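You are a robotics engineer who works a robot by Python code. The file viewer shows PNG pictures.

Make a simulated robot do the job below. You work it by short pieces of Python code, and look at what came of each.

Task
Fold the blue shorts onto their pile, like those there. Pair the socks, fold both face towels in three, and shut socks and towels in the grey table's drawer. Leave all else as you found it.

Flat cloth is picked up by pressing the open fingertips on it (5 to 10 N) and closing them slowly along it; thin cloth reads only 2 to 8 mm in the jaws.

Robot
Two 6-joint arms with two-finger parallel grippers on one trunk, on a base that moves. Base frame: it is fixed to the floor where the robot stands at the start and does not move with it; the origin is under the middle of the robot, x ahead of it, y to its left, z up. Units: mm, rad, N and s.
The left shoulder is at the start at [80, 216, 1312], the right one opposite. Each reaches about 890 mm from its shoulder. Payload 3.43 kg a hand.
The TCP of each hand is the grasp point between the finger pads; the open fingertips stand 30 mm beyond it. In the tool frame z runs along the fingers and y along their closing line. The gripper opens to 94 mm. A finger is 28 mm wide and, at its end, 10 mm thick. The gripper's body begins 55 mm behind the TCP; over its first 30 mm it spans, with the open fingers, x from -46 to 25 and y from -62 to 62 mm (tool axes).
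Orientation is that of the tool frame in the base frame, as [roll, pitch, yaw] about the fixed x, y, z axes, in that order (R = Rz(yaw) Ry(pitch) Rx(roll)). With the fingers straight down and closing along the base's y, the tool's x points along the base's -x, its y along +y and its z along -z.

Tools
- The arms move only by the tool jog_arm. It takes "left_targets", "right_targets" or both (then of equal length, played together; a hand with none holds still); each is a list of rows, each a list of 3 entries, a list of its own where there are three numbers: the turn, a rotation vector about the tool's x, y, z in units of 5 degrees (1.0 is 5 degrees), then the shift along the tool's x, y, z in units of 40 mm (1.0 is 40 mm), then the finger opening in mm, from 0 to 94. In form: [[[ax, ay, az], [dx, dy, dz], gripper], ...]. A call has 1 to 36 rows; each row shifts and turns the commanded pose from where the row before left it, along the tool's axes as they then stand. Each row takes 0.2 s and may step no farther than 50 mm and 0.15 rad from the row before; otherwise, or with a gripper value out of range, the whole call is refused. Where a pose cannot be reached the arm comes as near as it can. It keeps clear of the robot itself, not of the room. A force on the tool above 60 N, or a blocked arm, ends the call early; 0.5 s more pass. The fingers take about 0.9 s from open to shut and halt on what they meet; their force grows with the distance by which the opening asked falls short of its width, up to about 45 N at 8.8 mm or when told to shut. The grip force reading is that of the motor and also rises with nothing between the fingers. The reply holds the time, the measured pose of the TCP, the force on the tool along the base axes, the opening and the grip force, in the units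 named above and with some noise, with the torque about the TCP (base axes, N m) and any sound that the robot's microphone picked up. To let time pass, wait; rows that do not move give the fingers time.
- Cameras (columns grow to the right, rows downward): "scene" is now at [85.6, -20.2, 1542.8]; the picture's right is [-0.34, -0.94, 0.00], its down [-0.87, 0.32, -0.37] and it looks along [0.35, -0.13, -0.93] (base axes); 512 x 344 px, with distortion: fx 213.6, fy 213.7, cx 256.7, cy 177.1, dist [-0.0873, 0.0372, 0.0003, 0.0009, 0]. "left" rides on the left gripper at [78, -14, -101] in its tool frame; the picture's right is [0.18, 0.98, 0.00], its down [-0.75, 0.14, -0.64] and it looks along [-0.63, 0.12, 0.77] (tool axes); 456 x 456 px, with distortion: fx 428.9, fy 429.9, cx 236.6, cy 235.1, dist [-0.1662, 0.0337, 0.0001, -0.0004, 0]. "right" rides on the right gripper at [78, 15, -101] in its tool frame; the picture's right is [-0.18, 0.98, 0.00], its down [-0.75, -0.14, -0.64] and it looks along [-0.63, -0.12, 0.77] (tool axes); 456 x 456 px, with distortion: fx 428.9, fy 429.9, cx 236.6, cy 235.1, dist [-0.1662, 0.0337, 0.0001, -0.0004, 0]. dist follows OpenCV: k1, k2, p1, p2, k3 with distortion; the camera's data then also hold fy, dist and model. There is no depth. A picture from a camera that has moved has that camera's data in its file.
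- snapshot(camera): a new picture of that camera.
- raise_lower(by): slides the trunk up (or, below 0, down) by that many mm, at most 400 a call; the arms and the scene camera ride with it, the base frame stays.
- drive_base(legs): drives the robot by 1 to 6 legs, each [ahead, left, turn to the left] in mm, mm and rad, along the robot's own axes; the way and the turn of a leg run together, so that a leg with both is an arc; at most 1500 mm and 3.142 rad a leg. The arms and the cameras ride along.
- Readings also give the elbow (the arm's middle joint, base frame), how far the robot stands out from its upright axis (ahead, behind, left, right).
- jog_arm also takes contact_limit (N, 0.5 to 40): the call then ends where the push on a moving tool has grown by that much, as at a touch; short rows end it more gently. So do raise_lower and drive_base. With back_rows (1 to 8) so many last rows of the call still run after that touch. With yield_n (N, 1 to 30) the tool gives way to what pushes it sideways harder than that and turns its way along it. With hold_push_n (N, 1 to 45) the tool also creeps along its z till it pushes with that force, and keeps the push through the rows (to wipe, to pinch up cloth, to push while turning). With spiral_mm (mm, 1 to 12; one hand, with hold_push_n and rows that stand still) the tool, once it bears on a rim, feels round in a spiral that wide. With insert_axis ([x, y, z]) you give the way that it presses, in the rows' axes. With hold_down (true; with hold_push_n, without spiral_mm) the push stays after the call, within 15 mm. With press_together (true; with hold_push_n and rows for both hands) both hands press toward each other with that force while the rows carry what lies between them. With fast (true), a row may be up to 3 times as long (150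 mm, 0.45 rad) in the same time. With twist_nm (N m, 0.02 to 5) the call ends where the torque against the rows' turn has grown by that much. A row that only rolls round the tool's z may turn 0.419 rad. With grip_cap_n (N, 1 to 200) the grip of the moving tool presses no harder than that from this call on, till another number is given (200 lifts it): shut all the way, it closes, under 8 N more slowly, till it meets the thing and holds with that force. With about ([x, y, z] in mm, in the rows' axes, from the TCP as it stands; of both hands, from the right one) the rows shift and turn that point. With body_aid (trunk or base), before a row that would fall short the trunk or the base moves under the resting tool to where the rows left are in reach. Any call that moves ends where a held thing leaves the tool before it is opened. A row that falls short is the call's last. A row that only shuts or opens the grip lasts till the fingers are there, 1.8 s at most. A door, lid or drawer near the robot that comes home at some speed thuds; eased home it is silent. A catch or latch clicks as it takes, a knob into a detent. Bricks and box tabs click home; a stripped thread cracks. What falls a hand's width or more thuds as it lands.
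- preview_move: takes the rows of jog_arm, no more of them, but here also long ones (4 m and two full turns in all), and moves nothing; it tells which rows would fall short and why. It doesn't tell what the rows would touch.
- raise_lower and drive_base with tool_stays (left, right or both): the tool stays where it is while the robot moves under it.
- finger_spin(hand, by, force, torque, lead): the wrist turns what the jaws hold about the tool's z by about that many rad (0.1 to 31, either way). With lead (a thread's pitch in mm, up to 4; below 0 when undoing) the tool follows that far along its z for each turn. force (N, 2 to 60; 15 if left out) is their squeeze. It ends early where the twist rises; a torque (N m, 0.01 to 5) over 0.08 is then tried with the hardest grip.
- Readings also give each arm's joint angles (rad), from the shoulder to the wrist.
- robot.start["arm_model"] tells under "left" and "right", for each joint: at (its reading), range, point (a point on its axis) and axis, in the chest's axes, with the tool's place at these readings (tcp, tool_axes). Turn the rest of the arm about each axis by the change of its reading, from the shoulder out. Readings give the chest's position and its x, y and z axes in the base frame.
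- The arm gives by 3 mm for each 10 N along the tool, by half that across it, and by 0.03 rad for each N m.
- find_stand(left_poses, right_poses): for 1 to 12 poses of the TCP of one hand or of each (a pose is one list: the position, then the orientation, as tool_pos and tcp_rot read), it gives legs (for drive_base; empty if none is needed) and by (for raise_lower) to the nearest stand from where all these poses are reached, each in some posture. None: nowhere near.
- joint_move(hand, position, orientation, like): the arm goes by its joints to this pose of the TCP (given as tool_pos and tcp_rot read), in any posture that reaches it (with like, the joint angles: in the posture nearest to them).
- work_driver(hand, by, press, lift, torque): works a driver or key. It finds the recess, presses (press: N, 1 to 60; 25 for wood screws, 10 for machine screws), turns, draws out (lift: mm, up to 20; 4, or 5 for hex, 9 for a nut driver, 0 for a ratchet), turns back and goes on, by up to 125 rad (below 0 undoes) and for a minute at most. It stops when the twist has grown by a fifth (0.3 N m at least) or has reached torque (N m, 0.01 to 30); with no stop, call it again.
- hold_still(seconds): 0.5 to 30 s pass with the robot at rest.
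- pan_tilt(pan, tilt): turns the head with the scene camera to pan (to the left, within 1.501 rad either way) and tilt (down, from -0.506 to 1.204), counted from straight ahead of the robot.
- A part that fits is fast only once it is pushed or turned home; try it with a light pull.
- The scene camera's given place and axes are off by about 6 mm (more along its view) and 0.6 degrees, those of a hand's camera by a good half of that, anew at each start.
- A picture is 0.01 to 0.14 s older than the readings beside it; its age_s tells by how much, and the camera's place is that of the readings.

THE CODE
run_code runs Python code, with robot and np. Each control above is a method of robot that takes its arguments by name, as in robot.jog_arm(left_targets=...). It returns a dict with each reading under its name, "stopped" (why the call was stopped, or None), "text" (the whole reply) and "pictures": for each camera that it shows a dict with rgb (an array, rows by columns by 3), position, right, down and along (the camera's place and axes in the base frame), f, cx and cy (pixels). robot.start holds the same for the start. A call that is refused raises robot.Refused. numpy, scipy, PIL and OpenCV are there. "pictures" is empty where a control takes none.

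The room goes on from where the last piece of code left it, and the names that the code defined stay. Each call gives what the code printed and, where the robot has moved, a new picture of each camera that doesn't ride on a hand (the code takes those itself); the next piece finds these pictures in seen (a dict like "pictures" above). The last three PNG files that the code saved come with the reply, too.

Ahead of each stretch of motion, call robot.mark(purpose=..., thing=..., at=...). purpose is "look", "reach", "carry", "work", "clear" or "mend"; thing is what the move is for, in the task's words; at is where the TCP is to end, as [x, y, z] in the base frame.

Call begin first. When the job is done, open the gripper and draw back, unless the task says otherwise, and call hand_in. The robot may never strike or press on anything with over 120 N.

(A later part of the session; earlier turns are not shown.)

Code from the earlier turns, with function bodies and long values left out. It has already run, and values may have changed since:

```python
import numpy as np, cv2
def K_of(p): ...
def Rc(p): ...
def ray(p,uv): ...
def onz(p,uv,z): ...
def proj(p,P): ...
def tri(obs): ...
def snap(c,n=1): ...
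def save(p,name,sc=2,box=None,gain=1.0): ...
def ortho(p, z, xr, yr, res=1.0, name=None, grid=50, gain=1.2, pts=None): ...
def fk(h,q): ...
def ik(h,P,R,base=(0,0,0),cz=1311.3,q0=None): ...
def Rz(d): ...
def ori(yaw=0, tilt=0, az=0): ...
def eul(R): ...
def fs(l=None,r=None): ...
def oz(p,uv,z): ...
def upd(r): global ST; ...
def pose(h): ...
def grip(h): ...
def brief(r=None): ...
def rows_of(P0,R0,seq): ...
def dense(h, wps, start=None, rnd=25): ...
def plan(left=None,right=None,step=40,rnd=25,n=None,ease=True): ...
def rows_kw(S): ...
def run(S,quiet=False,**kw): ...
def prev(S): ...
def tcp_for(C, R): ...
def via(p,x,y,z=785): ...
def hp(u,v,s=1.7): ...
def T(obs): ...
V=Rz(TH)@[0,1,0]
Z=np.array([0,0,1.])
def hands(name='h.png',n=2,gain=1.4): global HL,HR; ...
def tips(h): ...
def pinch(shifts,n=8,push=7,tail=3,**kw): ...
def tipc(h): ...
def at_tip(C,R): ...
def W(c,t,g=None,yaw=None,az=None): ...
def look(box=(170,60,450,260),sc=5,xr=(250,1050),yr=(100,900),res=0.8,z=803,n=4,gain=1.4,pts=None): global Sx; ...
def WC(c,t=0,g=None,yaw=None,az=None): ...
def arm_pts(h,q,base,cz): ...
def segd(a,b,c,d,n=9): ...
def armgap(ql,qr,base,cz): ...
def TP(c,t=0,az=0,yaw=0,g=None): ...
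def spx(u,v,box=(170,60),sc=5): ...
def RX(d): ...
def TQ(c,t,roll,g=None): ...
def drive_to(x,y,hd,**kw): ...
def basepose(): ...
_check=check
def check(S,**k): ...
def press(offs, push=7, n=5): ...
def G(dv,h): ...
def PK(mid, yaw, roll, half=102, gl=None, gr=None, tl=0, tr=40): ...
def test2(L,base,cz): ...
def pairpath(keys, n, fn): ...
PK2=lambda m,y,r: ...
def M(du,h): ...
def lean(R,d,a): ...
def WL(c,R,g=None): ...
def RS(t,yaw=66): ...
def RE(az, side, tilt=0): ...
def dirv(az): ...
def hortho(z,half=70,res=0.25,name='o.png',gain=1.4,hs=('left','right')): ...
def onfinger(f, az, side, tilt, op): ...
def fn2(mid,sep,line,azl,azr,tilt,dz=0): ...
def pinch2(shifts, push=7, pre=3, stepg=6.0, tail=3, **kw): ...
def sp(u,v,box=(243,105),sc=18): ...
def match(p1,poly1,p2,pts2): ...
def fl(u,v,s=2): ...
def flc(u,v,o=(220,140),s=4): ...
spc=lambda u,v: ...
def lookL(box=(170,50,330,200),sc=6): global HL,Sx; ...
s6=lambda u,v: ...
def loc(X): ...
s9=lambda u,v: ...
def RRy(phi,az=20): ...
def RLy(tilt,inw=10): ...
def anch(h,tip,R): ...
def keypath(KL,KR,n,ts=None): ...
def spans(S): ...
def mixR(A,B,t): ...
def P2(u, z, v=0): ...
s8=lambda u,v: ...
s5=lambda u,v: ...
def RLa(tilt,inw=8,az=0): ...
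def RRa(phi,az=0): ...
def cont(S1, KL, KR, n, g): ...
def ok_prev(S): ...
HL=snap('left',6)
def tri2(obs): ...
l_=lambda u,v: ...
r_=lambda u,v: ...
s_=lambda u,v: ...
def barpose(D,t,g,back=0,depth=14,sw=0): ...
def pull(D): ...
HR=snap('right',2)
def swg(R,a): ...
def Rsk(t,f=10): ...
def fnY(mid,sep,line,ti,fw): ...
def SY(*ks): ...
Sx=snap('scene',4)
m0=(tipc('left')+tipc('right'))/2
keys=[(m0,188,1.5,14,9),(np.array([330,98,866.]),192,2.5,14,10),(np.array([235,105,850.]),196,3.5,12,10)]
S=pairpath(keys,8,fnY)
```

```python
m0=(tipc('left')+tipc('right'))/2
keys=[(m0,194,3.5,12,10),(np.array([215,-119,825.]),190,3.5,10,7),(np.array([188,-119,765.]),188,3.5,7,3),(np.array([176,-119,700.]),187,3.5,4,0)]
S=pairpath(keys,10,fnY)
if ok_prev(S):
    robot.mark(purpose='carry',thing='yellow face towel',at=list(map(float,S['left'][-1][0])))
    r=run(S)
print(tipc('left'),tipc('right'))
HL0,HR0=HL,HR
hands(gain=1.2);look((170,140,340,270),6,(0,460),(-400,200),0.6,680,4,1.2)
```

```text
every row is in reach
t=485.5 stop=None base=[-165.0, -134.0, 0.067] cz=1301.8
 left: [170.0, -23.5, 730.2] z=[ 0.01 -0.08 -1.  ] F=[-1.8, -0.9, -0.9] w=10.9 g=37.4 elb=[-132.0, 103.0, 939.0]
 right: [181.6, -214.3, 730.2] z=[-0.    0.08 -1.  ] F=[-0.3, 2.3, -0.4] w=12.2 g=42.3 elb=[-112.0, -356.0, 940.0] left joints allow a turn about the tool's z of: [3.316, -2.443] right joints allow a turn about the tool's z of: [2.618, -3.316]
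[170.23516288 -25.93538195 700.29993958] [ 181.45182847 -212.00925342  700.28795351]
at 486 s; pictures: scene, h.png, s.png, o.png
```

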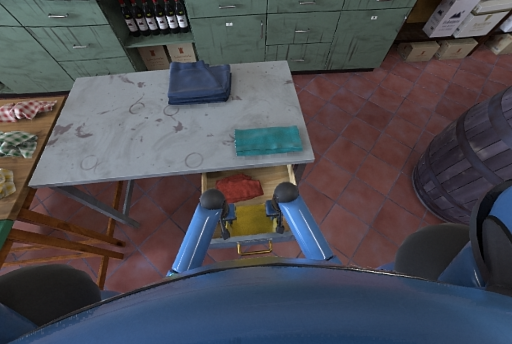

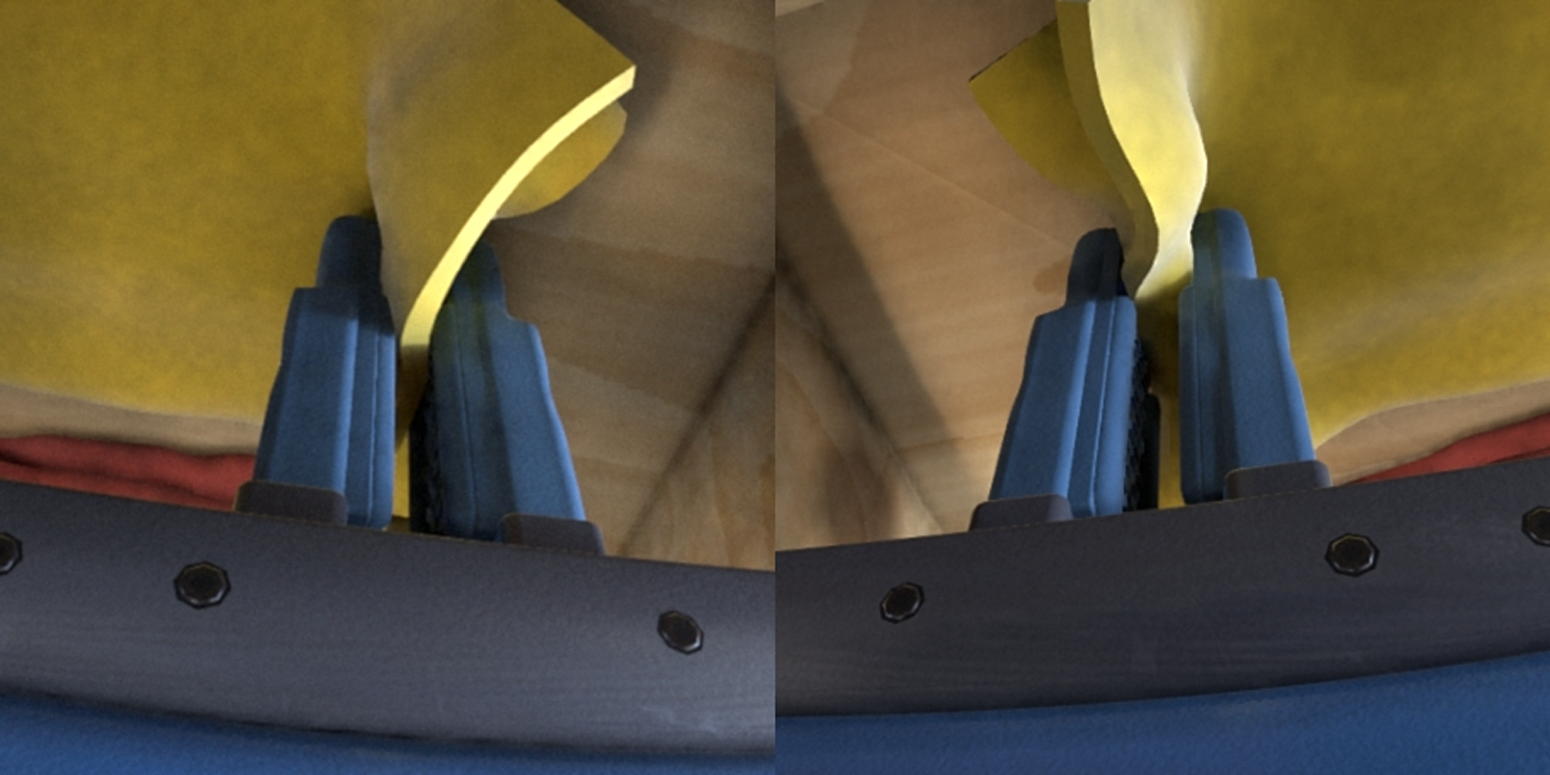

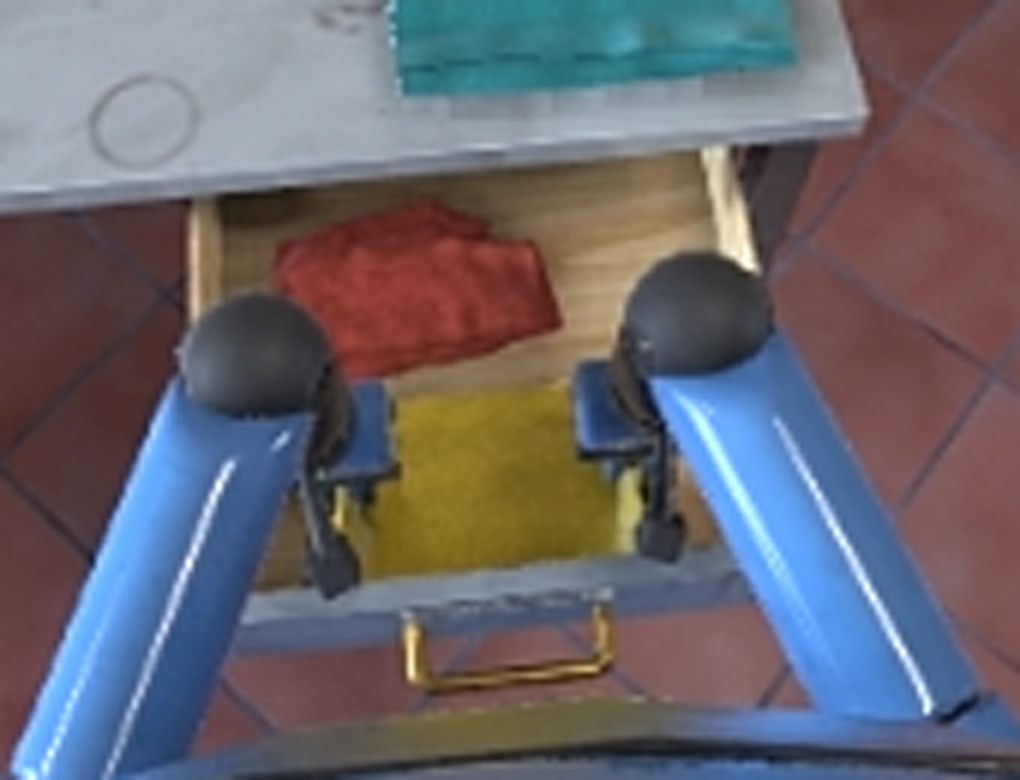

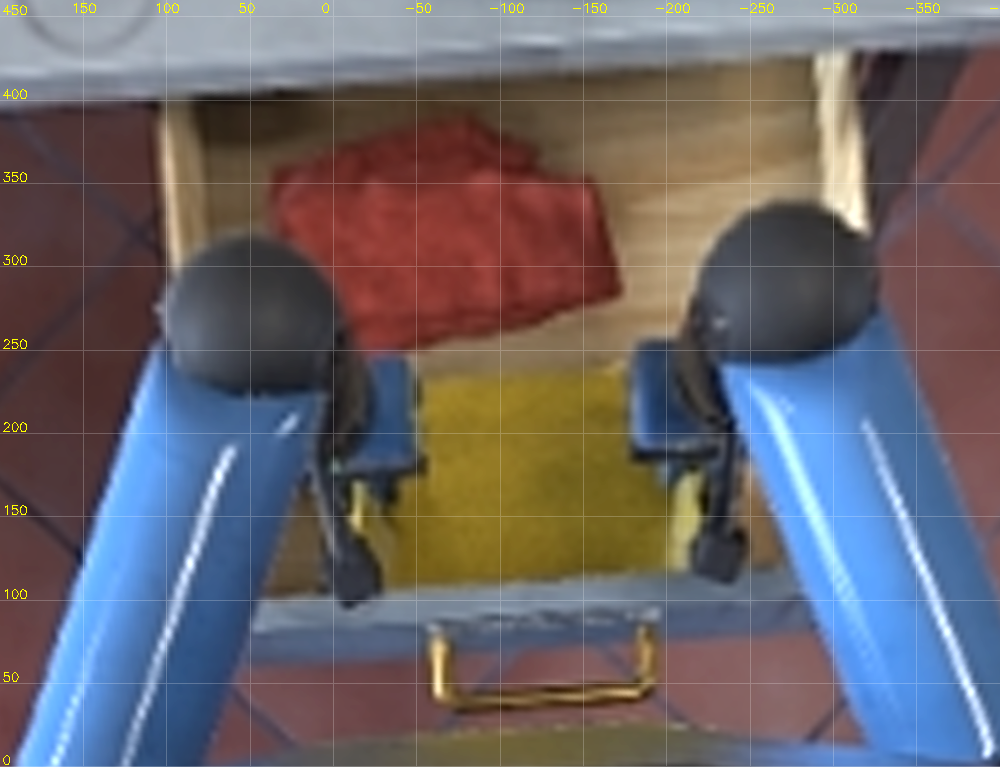

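```python
m0=(tipc('left')+tipc('right'))/2
S=SY(*[(m0+np.array([1,0,-dz]),186,3.5,4-min(dz,20)/10,0) for dz in(5,10,15,19,23,27,31)])
robot.mark(purpose='carry',thing='yellow face towel',at=list(map(float,S['left'][-1][0])))
r=run(S,contact_limit=5)
print(tipc('left'),tipc('right'))
hands(gain=1.3)
```

```text
t=487.0 stop=stopped in row 5 (left hand): the force on the tool changed by as much as was asked; the commanded pose now lies on the row's line, as far along as the tool got base=[-165.0, -134.0, 0.067] cz=1301.7
 left: [171.3, -24.9, 717.2] z=[ 0.   -0.04 -1.  ] F=[-1.3, -0.2, 1.1] w=10.9 g=36.9 elb=[-126.0, 102.0, 939.0]
 right: [182.8, -212.7, 715.8] z=[-0.    0.04 -1.  ] F=[0.3, 2.9, 0.3] w=12.2 g=41.9 elb=[-107.0, -355.0, 939.0] left joints allow a turn about the tool's z of: [3.316, -2.443] right joints allow a turn about the tool's z of: [2.618, -3.316] stopped in row 5 (left hand): the force on the tool changed by as much as was asked; the commanded pose now lies on the row's line, as far along as the tool got
[171.43840886 -26.11103669 687.22477301] [ 182.78720787 -211.3913236   685.82856022]
at 487 s; pictures: scene, h.png
```

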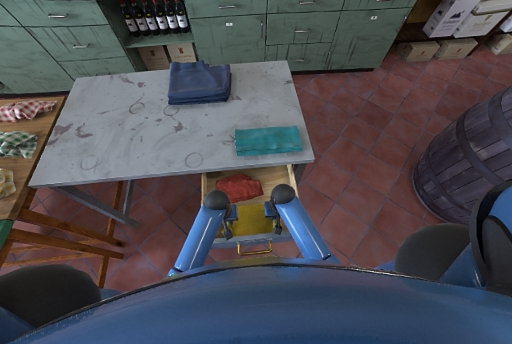

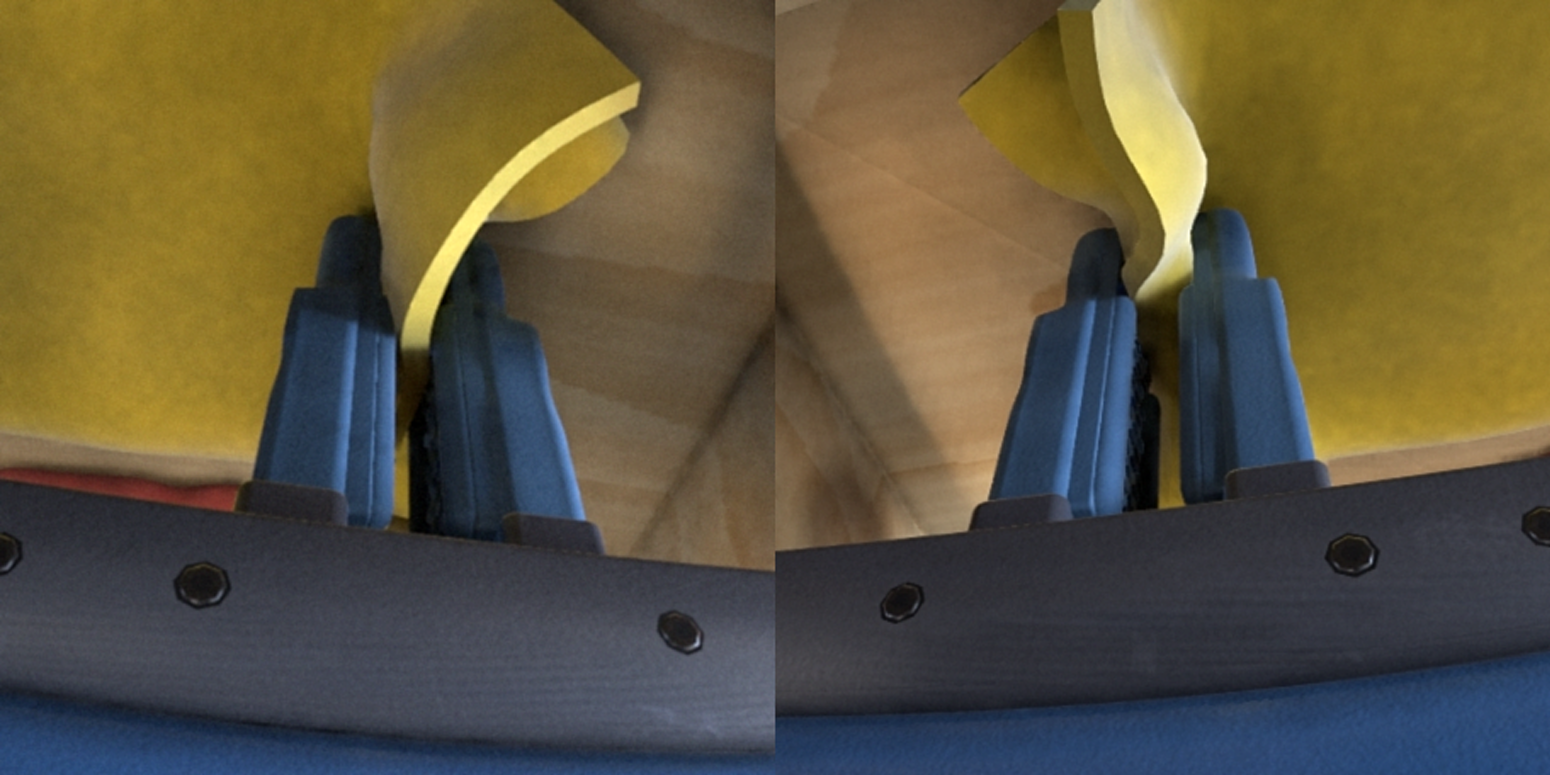

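```python
m0=(tipc('left')+tipc('right'))/2
S={'left':[],'right':[]}
for g,sh,dz in[(24,2.5,2.5),(38,9,5),(52,16,7),(64,22,9),(64,24,14),(64,24,28),(64,24,45),(64,24,55)]:
    a,b_=fnY(m0+Z*dz,186+2*sh,3.5,1,0);S['left'].append((a[0],a[1],g));S['right'].append((b_[0],b_[1],g))
robot.mark(purpose='clear',thing='yellow face towel',at=list(map(float,S['left'][-1][0])))
r=run(S)
print(tipc('left'),tipc('right'))
hands(gain=1.3);look((170,140,340,270),6,(0,460),(-400,200),0.6,688,4,1.2)
```

```text
t=488.9 stop=None base=[-165.0, -134.0, 0.067] cz=1301.7
 left: [170.2, -1.9, 771.3] z=[-0.   -0.01 -1.  ] F=[-0.9, 1.8, -0.1] w=63.8 g=0.0 elb=[-130.0, 101.0, 939.0]
 right: [184.2, -236.5, 772.5] z=[-0.    0.01 -1.  ] F=[0.0, 0.4, -0.3] w=63.8 g=0.1 elb=[-111.0, -355.0, 940.0] left joints allow a turn about the tool's z of: [3.316, -2.618] right joints allow a turn about the tool's z of: [2.618, -3.316]
[170.14975794  -2.07095415 741.30052916] [ 184.12929636 -236.33644395  742.50052916]
at 489 s; pictures: scene, h.png, s.png, o.png
```

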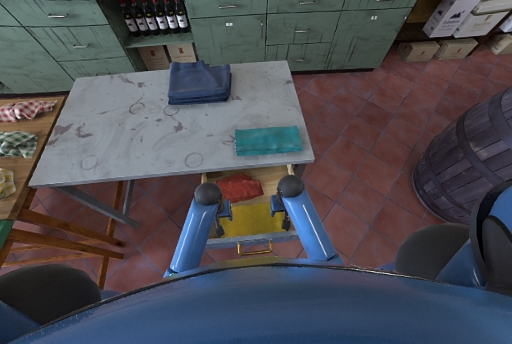

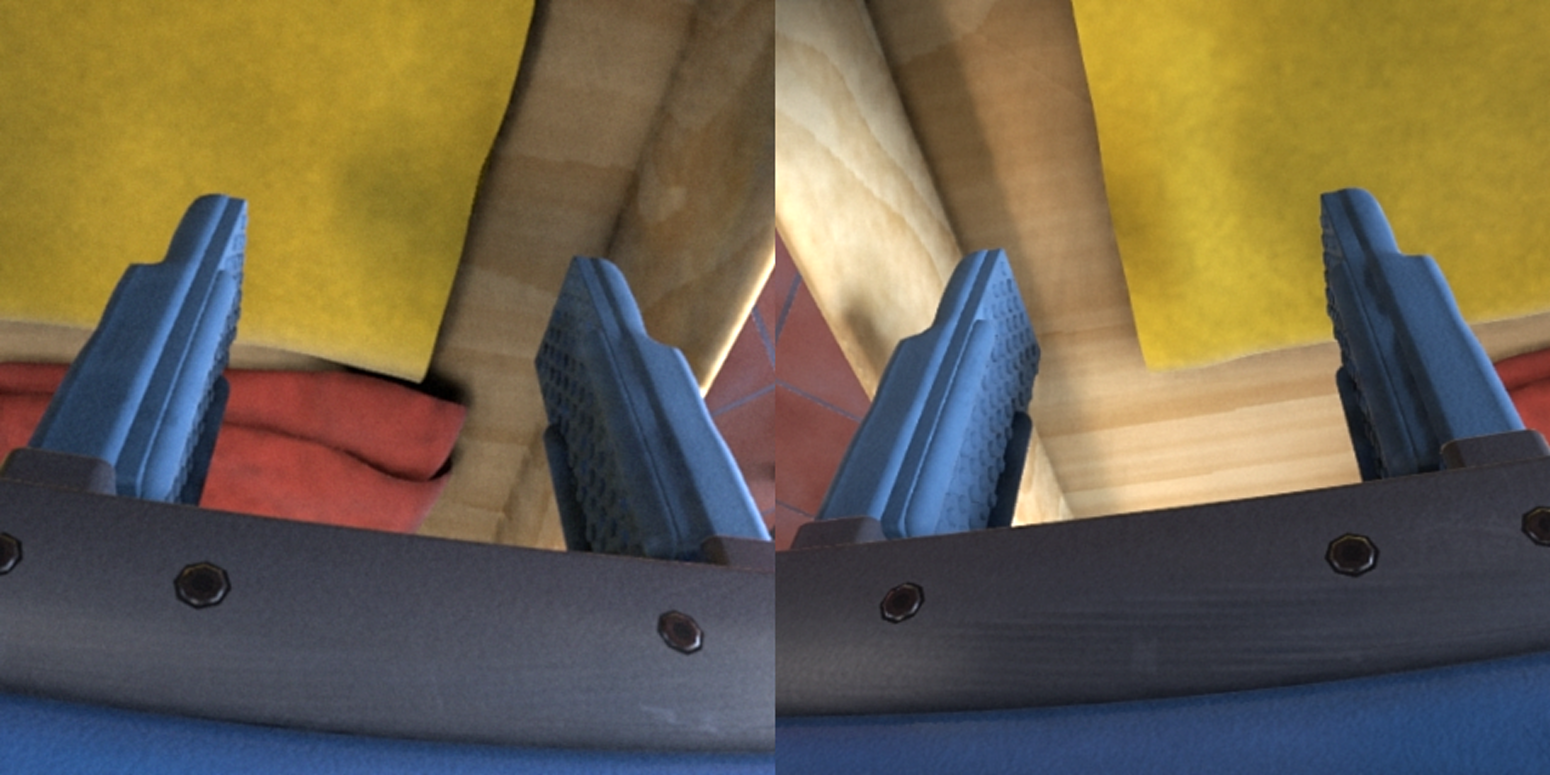

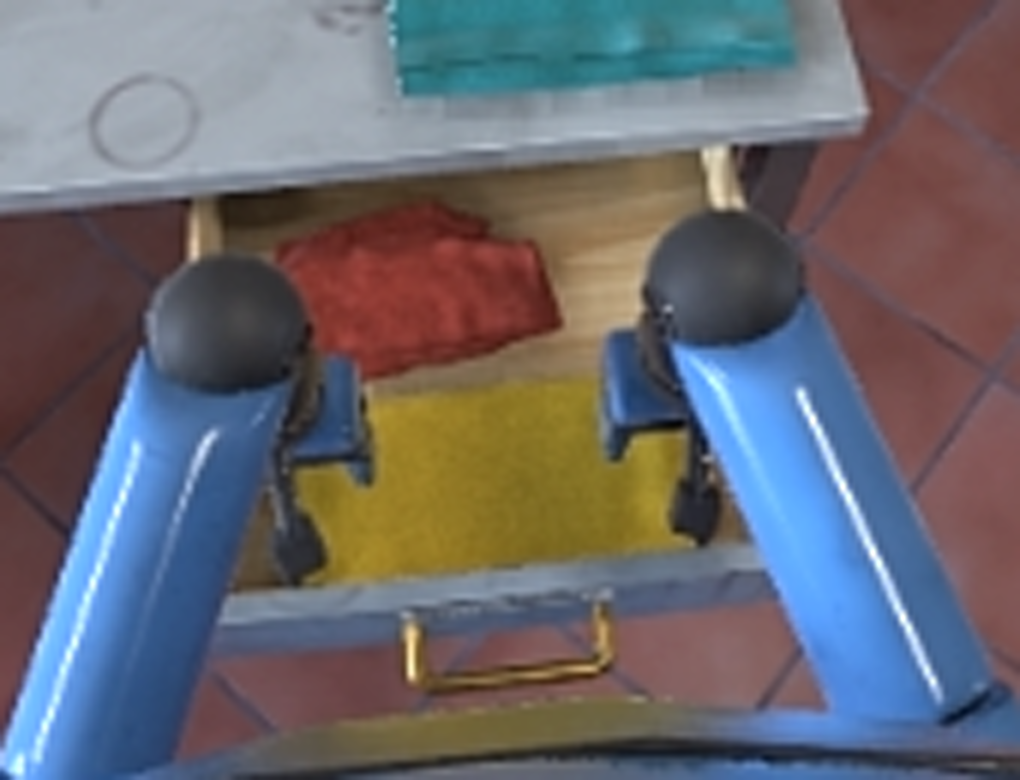

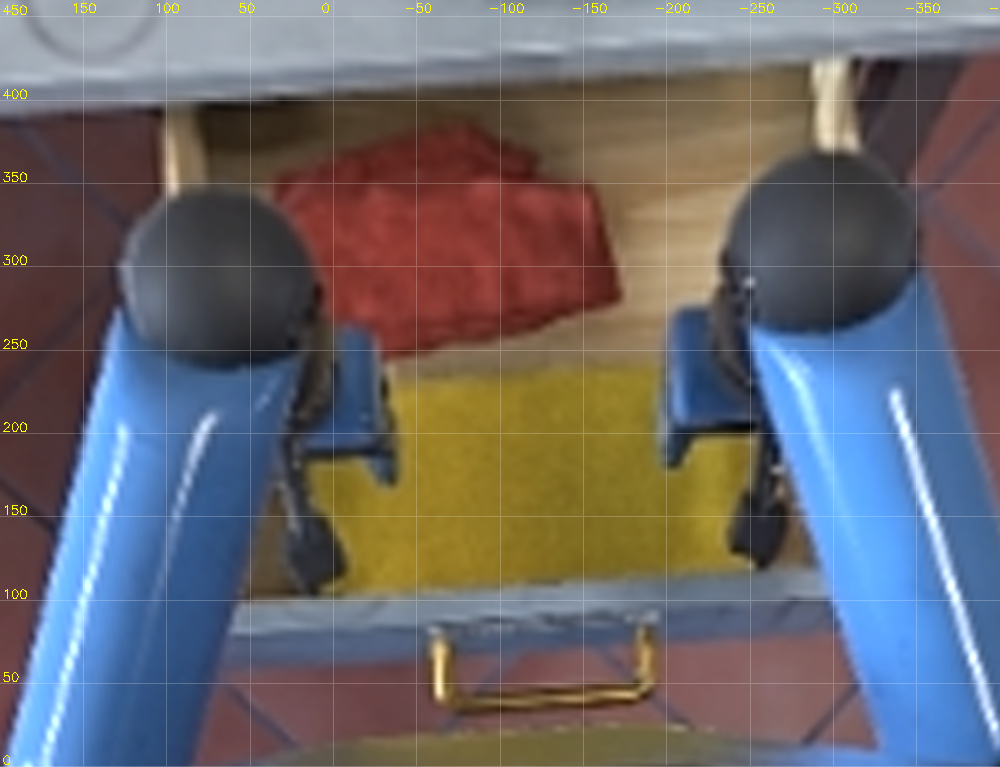

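```python
m0=(tipc('left')+tipc('right'))/2
keys=[(m0,234,3.5,1,0),(np.array([215,-125,815.]),232,3.5,3,5),(np.array([340,-160,862.]),228,3.7,6,7),(np.array([440,-190,866.]),226,4,8,3),(np.array([478,-198,850.]),226,4,8,0)]
S=pairpath(keys,13,fnY)
for h in S: S[h]=[(p,R,(64 if i<5 else 56)) for i,(p,R,g) in enumerate(S[h])]
if ok_prev(S):
    robot.mark(purpose='reach',thing='teal face towel',at=list(map(float,S['left'][-1][0])))
    r=run(S)
print(tipc('left'),tipc('right'))
hands(gain=1.2);hortho(808,100,0.29,gain=1.2);Sx=snap('scene',4);save(Sx,'s.png',6,(170,100,350,270),gain=1.2)
```

```text
every row is in reach
t=492.0 stop=None base=[-165.0, -134.0, 0.067] cz=1301.7
 left: [470.6, -81.0, 879.1] z=[ 0.01 -0.13 -0.99] F=[-0.4, 1.8, -1.1] w=55.8 g=0.1 elb=[160.0, 25.0, 1054.0]
 right: [486.2, -314.5, 880.3] z=[-0.01  0.14 -0.99] F=[-0.4, -0.3, 0.4] w=55.8 g=0.0 elb=[172.0, -341.0, 1033.0] left joints allow a turn about the tool's z of: [3.316, -2.618] right joints allow a turn about the tool's z of: [2.967, -2.967]
[470.79824956 -84.90263997 849.35558711] [ 485.91594002 -310.42483917  850.57942844]
at 492 s; pictures: scene, h.png, o.png, s.png
```

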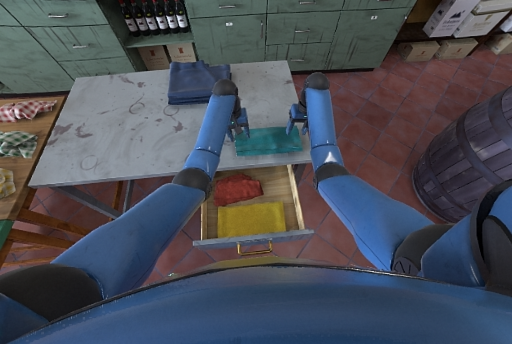

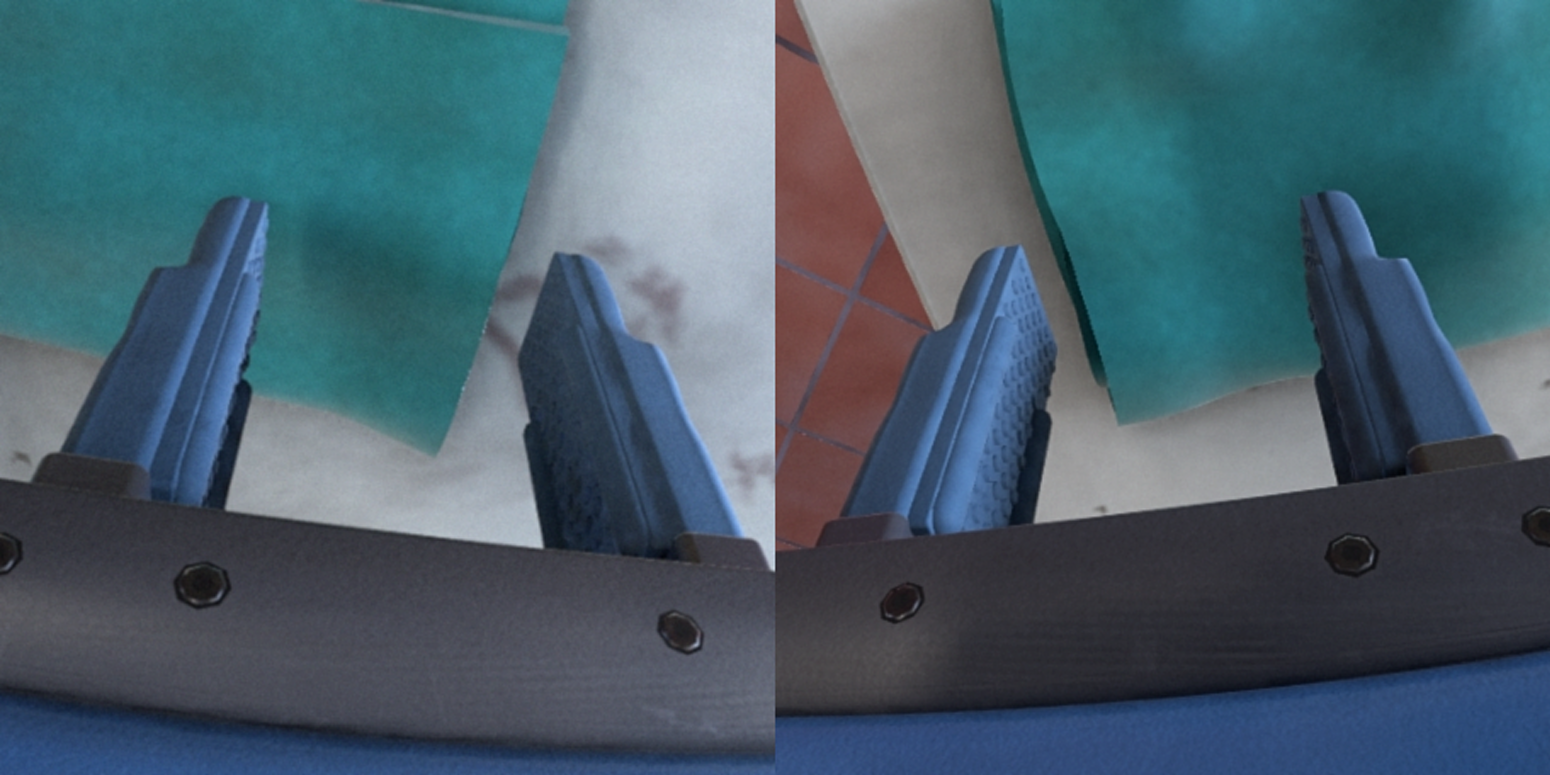

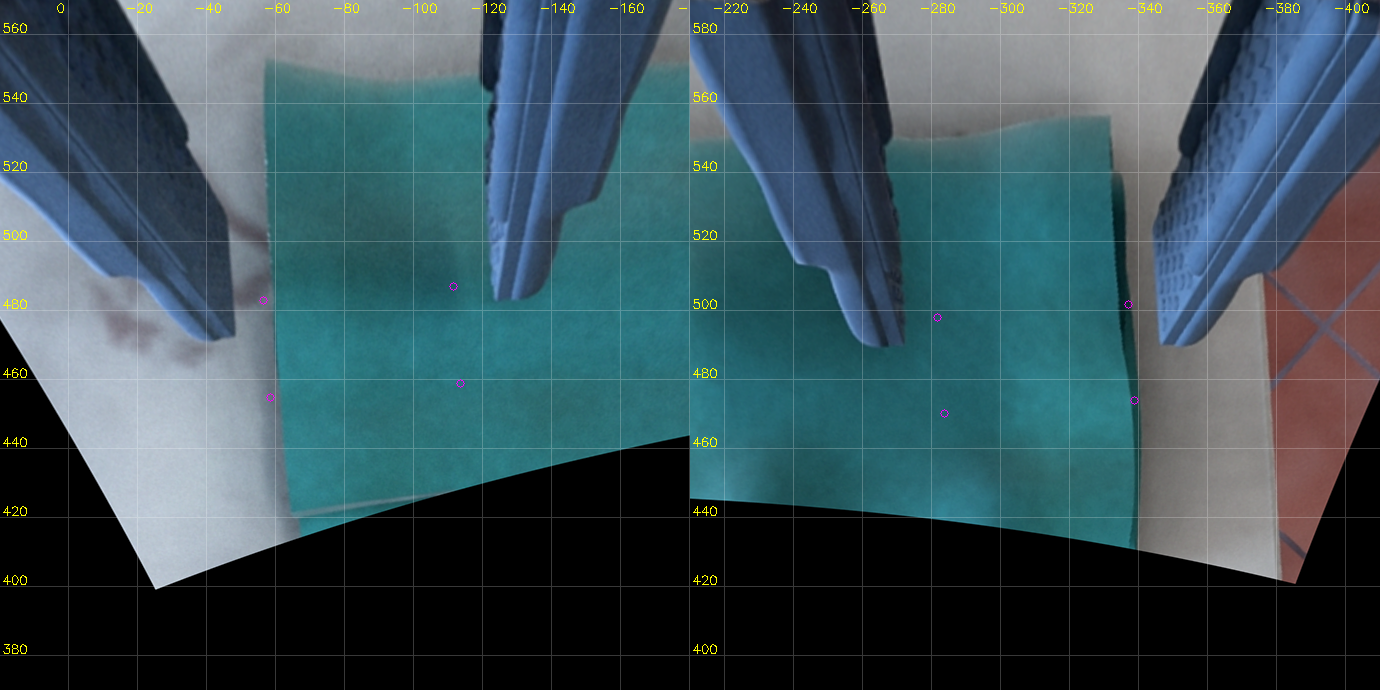

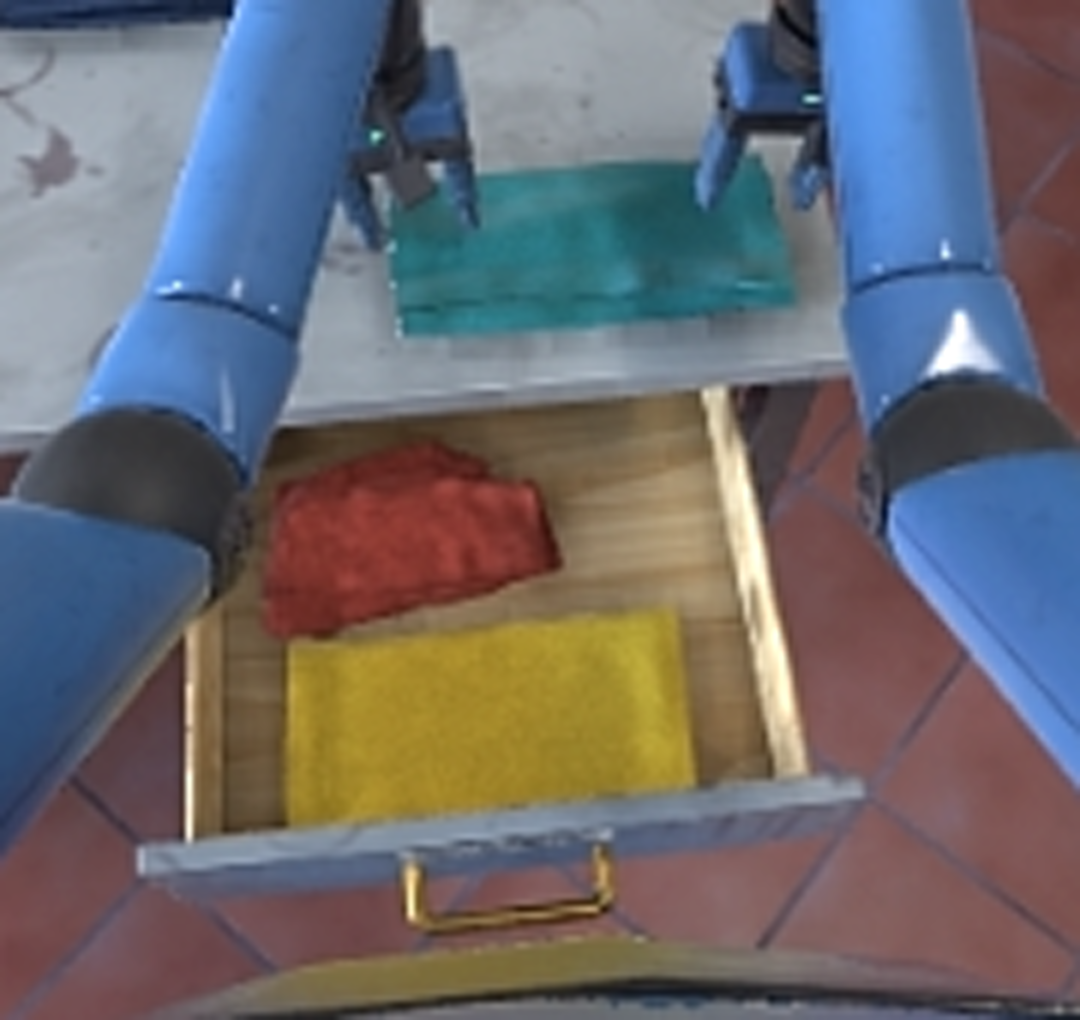

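```python
mid=np.array([478,-199,813.])
a,b_=fnY(mid,234.5,3.7,7,0)
S=plan(left=[(a[0],a[1],56)],right=[(b_[0],b_[1],56)],n=4)
robot.mark(purpose='reach',thing='teal face towel',at=list(map(float,a[0])))
run(S,quiet=True)
print(tipc('left'),tipc('right'))
pinch2({'left':-V*21,'right':V*21},push=10,pre=4,stepg=6)
print(tipc('left'),tipc('right'))
hands(gain=1.3);Sx=snap('scene',4);save(Sx,'s.png',9,(210,105,320,175),gain=1.2)
```

```text
[470.07565146 -82.55424678 812.33635141] [ 485.83869005 -316.25121407  812.73629188]
t=497.0 stop=None base=[-165.0, -134.0, 0.065] cz=1301.7
 left: [472.2, -100.4, 843.4] z=[ 0.01 -0.13 -0.99] F=[-0.6, 1.4, 8.4] w=13.6 g=43.1 elb=[164.0, 15.0, 1062.0]
 right: [484.8, -298.4, 837.3] z=[-0.01  0.12 -0.99] F=[-1.1, -3.2, 10.5] w=8.3 g=41.0 elb=[168.0, -333.0, 1029.0] left joints allow a turn about the tool's z of: [3.316, -2.618] right joints allow a turn about the tool's z of: [2.967, -2.967]
[ 472.63273508 -104.28819121  813.656182  ] [ 484.62995715 -294.73488483  807.52521173]
at 497 s; pictures: scene, h.png, s.png
```

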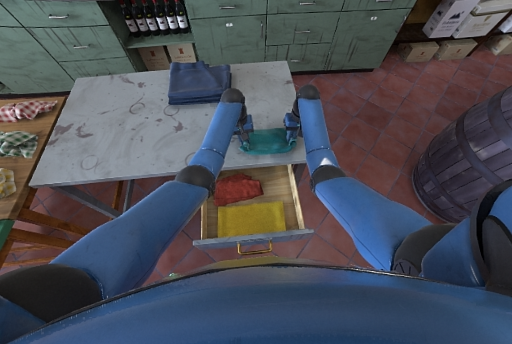

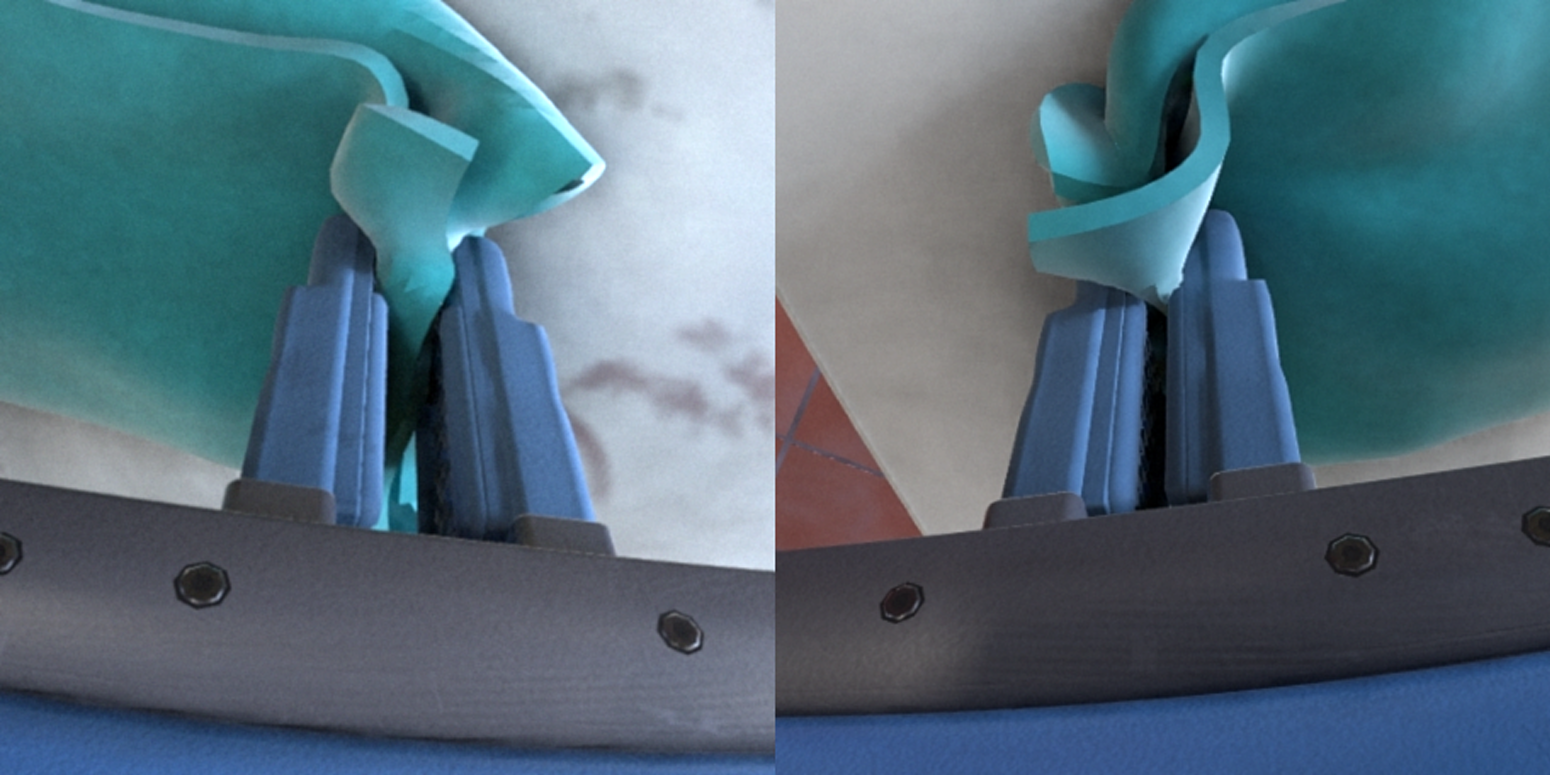

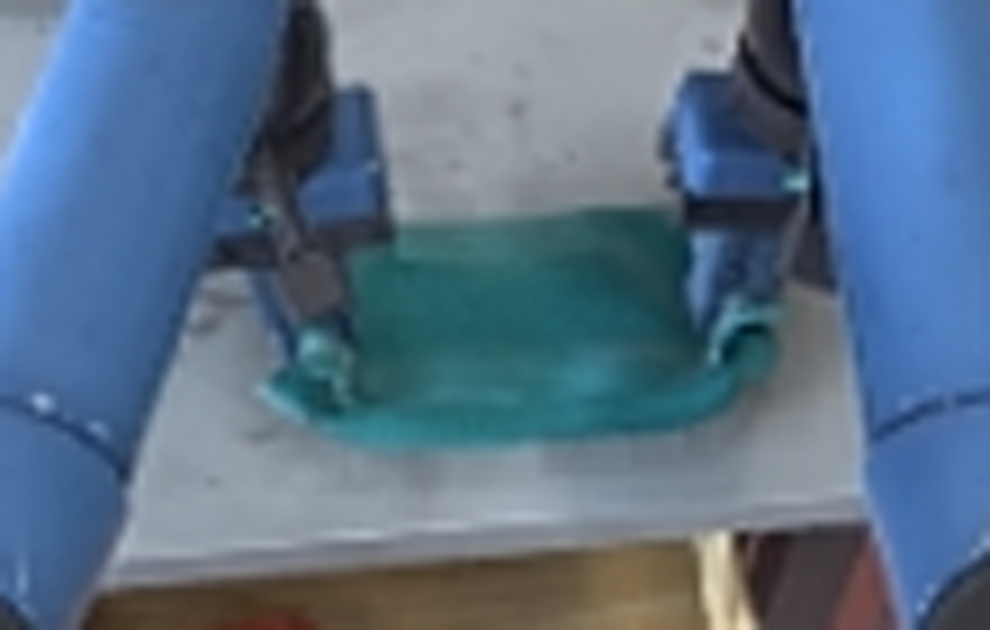

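```python
m0=(tipc('left')+tipc('right'))/2
def fnY2(mid,sep,line,ti,fw,dz):
    a,b_=fnY(mid,sep,line,ti,fw);return (a[0]+Z*dz/2,a[1],None),(b_[0]-Z*dz/2,b_[1],None)
keys=[(m0,190.8,3.6,7,0,6),(m0+[-4,1,28],190,3.6,9,2,4),(np.array([440,-190,868.]),189,3.6,12,6,2)]
S=pairpath(keys,7,fnY2)
if ok_prev(S):
    robot.mark(purpose='carry',thing='teal face towel',at=list(map(float,S['left'][-1][0])))
    run(S)
hands(gain=1.3);Sx=snap('scene',4);save(Sx,'s.png',9,(210,105,320,175),gain=1.2)
```

```text
every row is in reach
t=498.8 stop=None base=[-165.0, -134.0, 0.067] cz=1301.7
 left: [430.1, -90.0, 892.4] z=[ 0.1  -0.19 -0.98] F=[-2.1, 2.4, 0.3] w=13.1 g=40.9 elb=[111.0, 32.0, 1010.0]
 right: [443.3, -289.6, 890.9] z=[ 0.08  0.21 -0.97] F=[0.1, 0.8, -0.5] w=7.8 g=38.7 elb=[121.0, -337.0, 994.0] left joints allow a turn about the tool's z of: [3.316, -2.618] right joints allow a turn about the tool's z of: [2.967, -2.967]
at 499 s; pictures: scene, h.png, s.png
```

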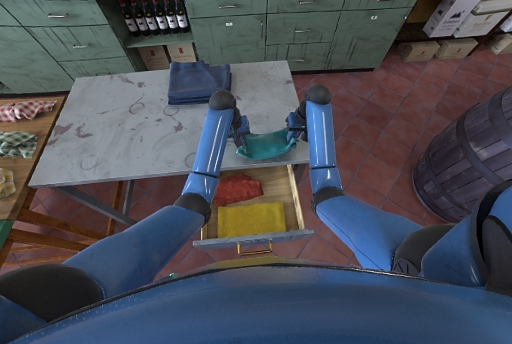

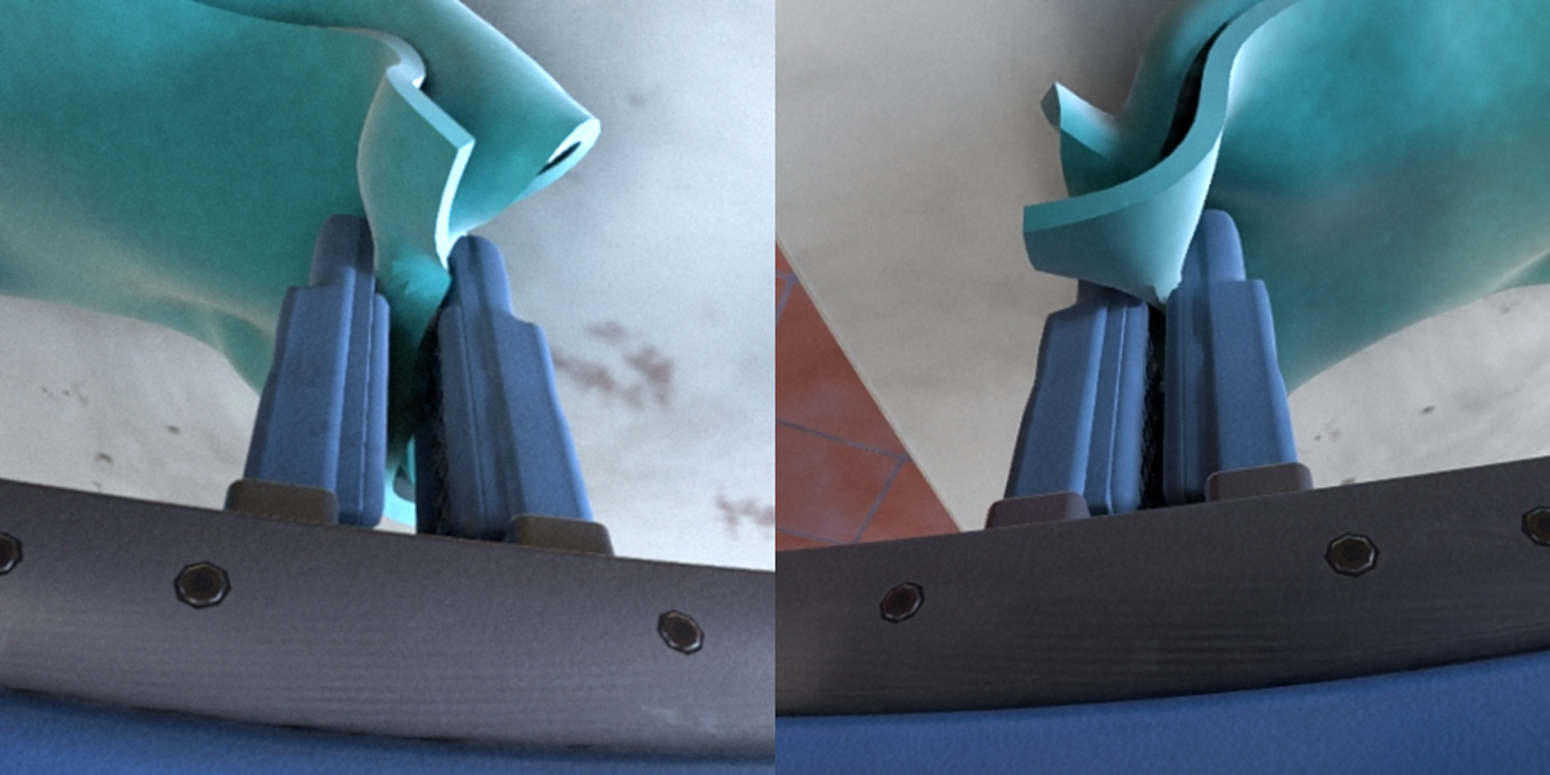

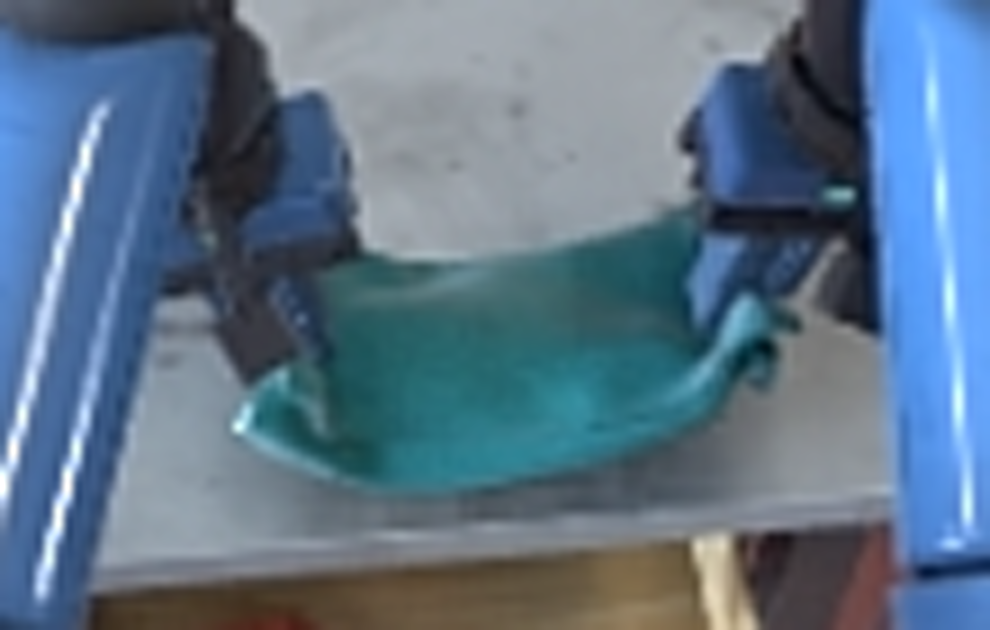

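```python
m0=(tipc('left')+tipc('right'))/2
keys=[(m0,189,3.6,12,6,2),(np.array([370,-170,884.]),178,3.6,11,10,2),(np.array([270,-138,868.]),166,3.6,9,11,2),(np.array([205,-121,815.]),160,3.6,6,6,2),(np.array([184,-119,760.]),160,3.6,5,1,2)]
S=pairpath(keys,15,fnY2)
if ok_prev(S):
    robot.mark(purpose='carry',thing='teal face towel',at=list(map(float,S['left'][-1][0])))
    run(S)
hands(gain=1.5);look((170,140,340,270),6,(0,460),(-400,200),0.6,710,4,1.3)
```

```text
every row is in reach
t=502.4 stop=None base=[-165.0, -134.0, 0.067] cz=1301.8
 left: [178.5, -36.8, 789.5] z=[ 0.03 -0.09 -1.  ] F=[-1.5, 1.7, -1.9] w=13.1 g=41.0 elb=[-119.0, 99.0, 938.0]
 right: [188.1, -202.0, 787.0] z=[ 0.02  0.09 -1.  ] F=[-0.2, -0.1, -2.3] w=7.7 g=37.3 elb=[-102.0, -353.0, 939.0] left joints allow a turn about the tool's z of: [3.316, -2.443] right joints allow a turn about the tool's z of: [2.618, -3.316]
at 502 s; pictures: scene, h.png, s.png, o.png
```

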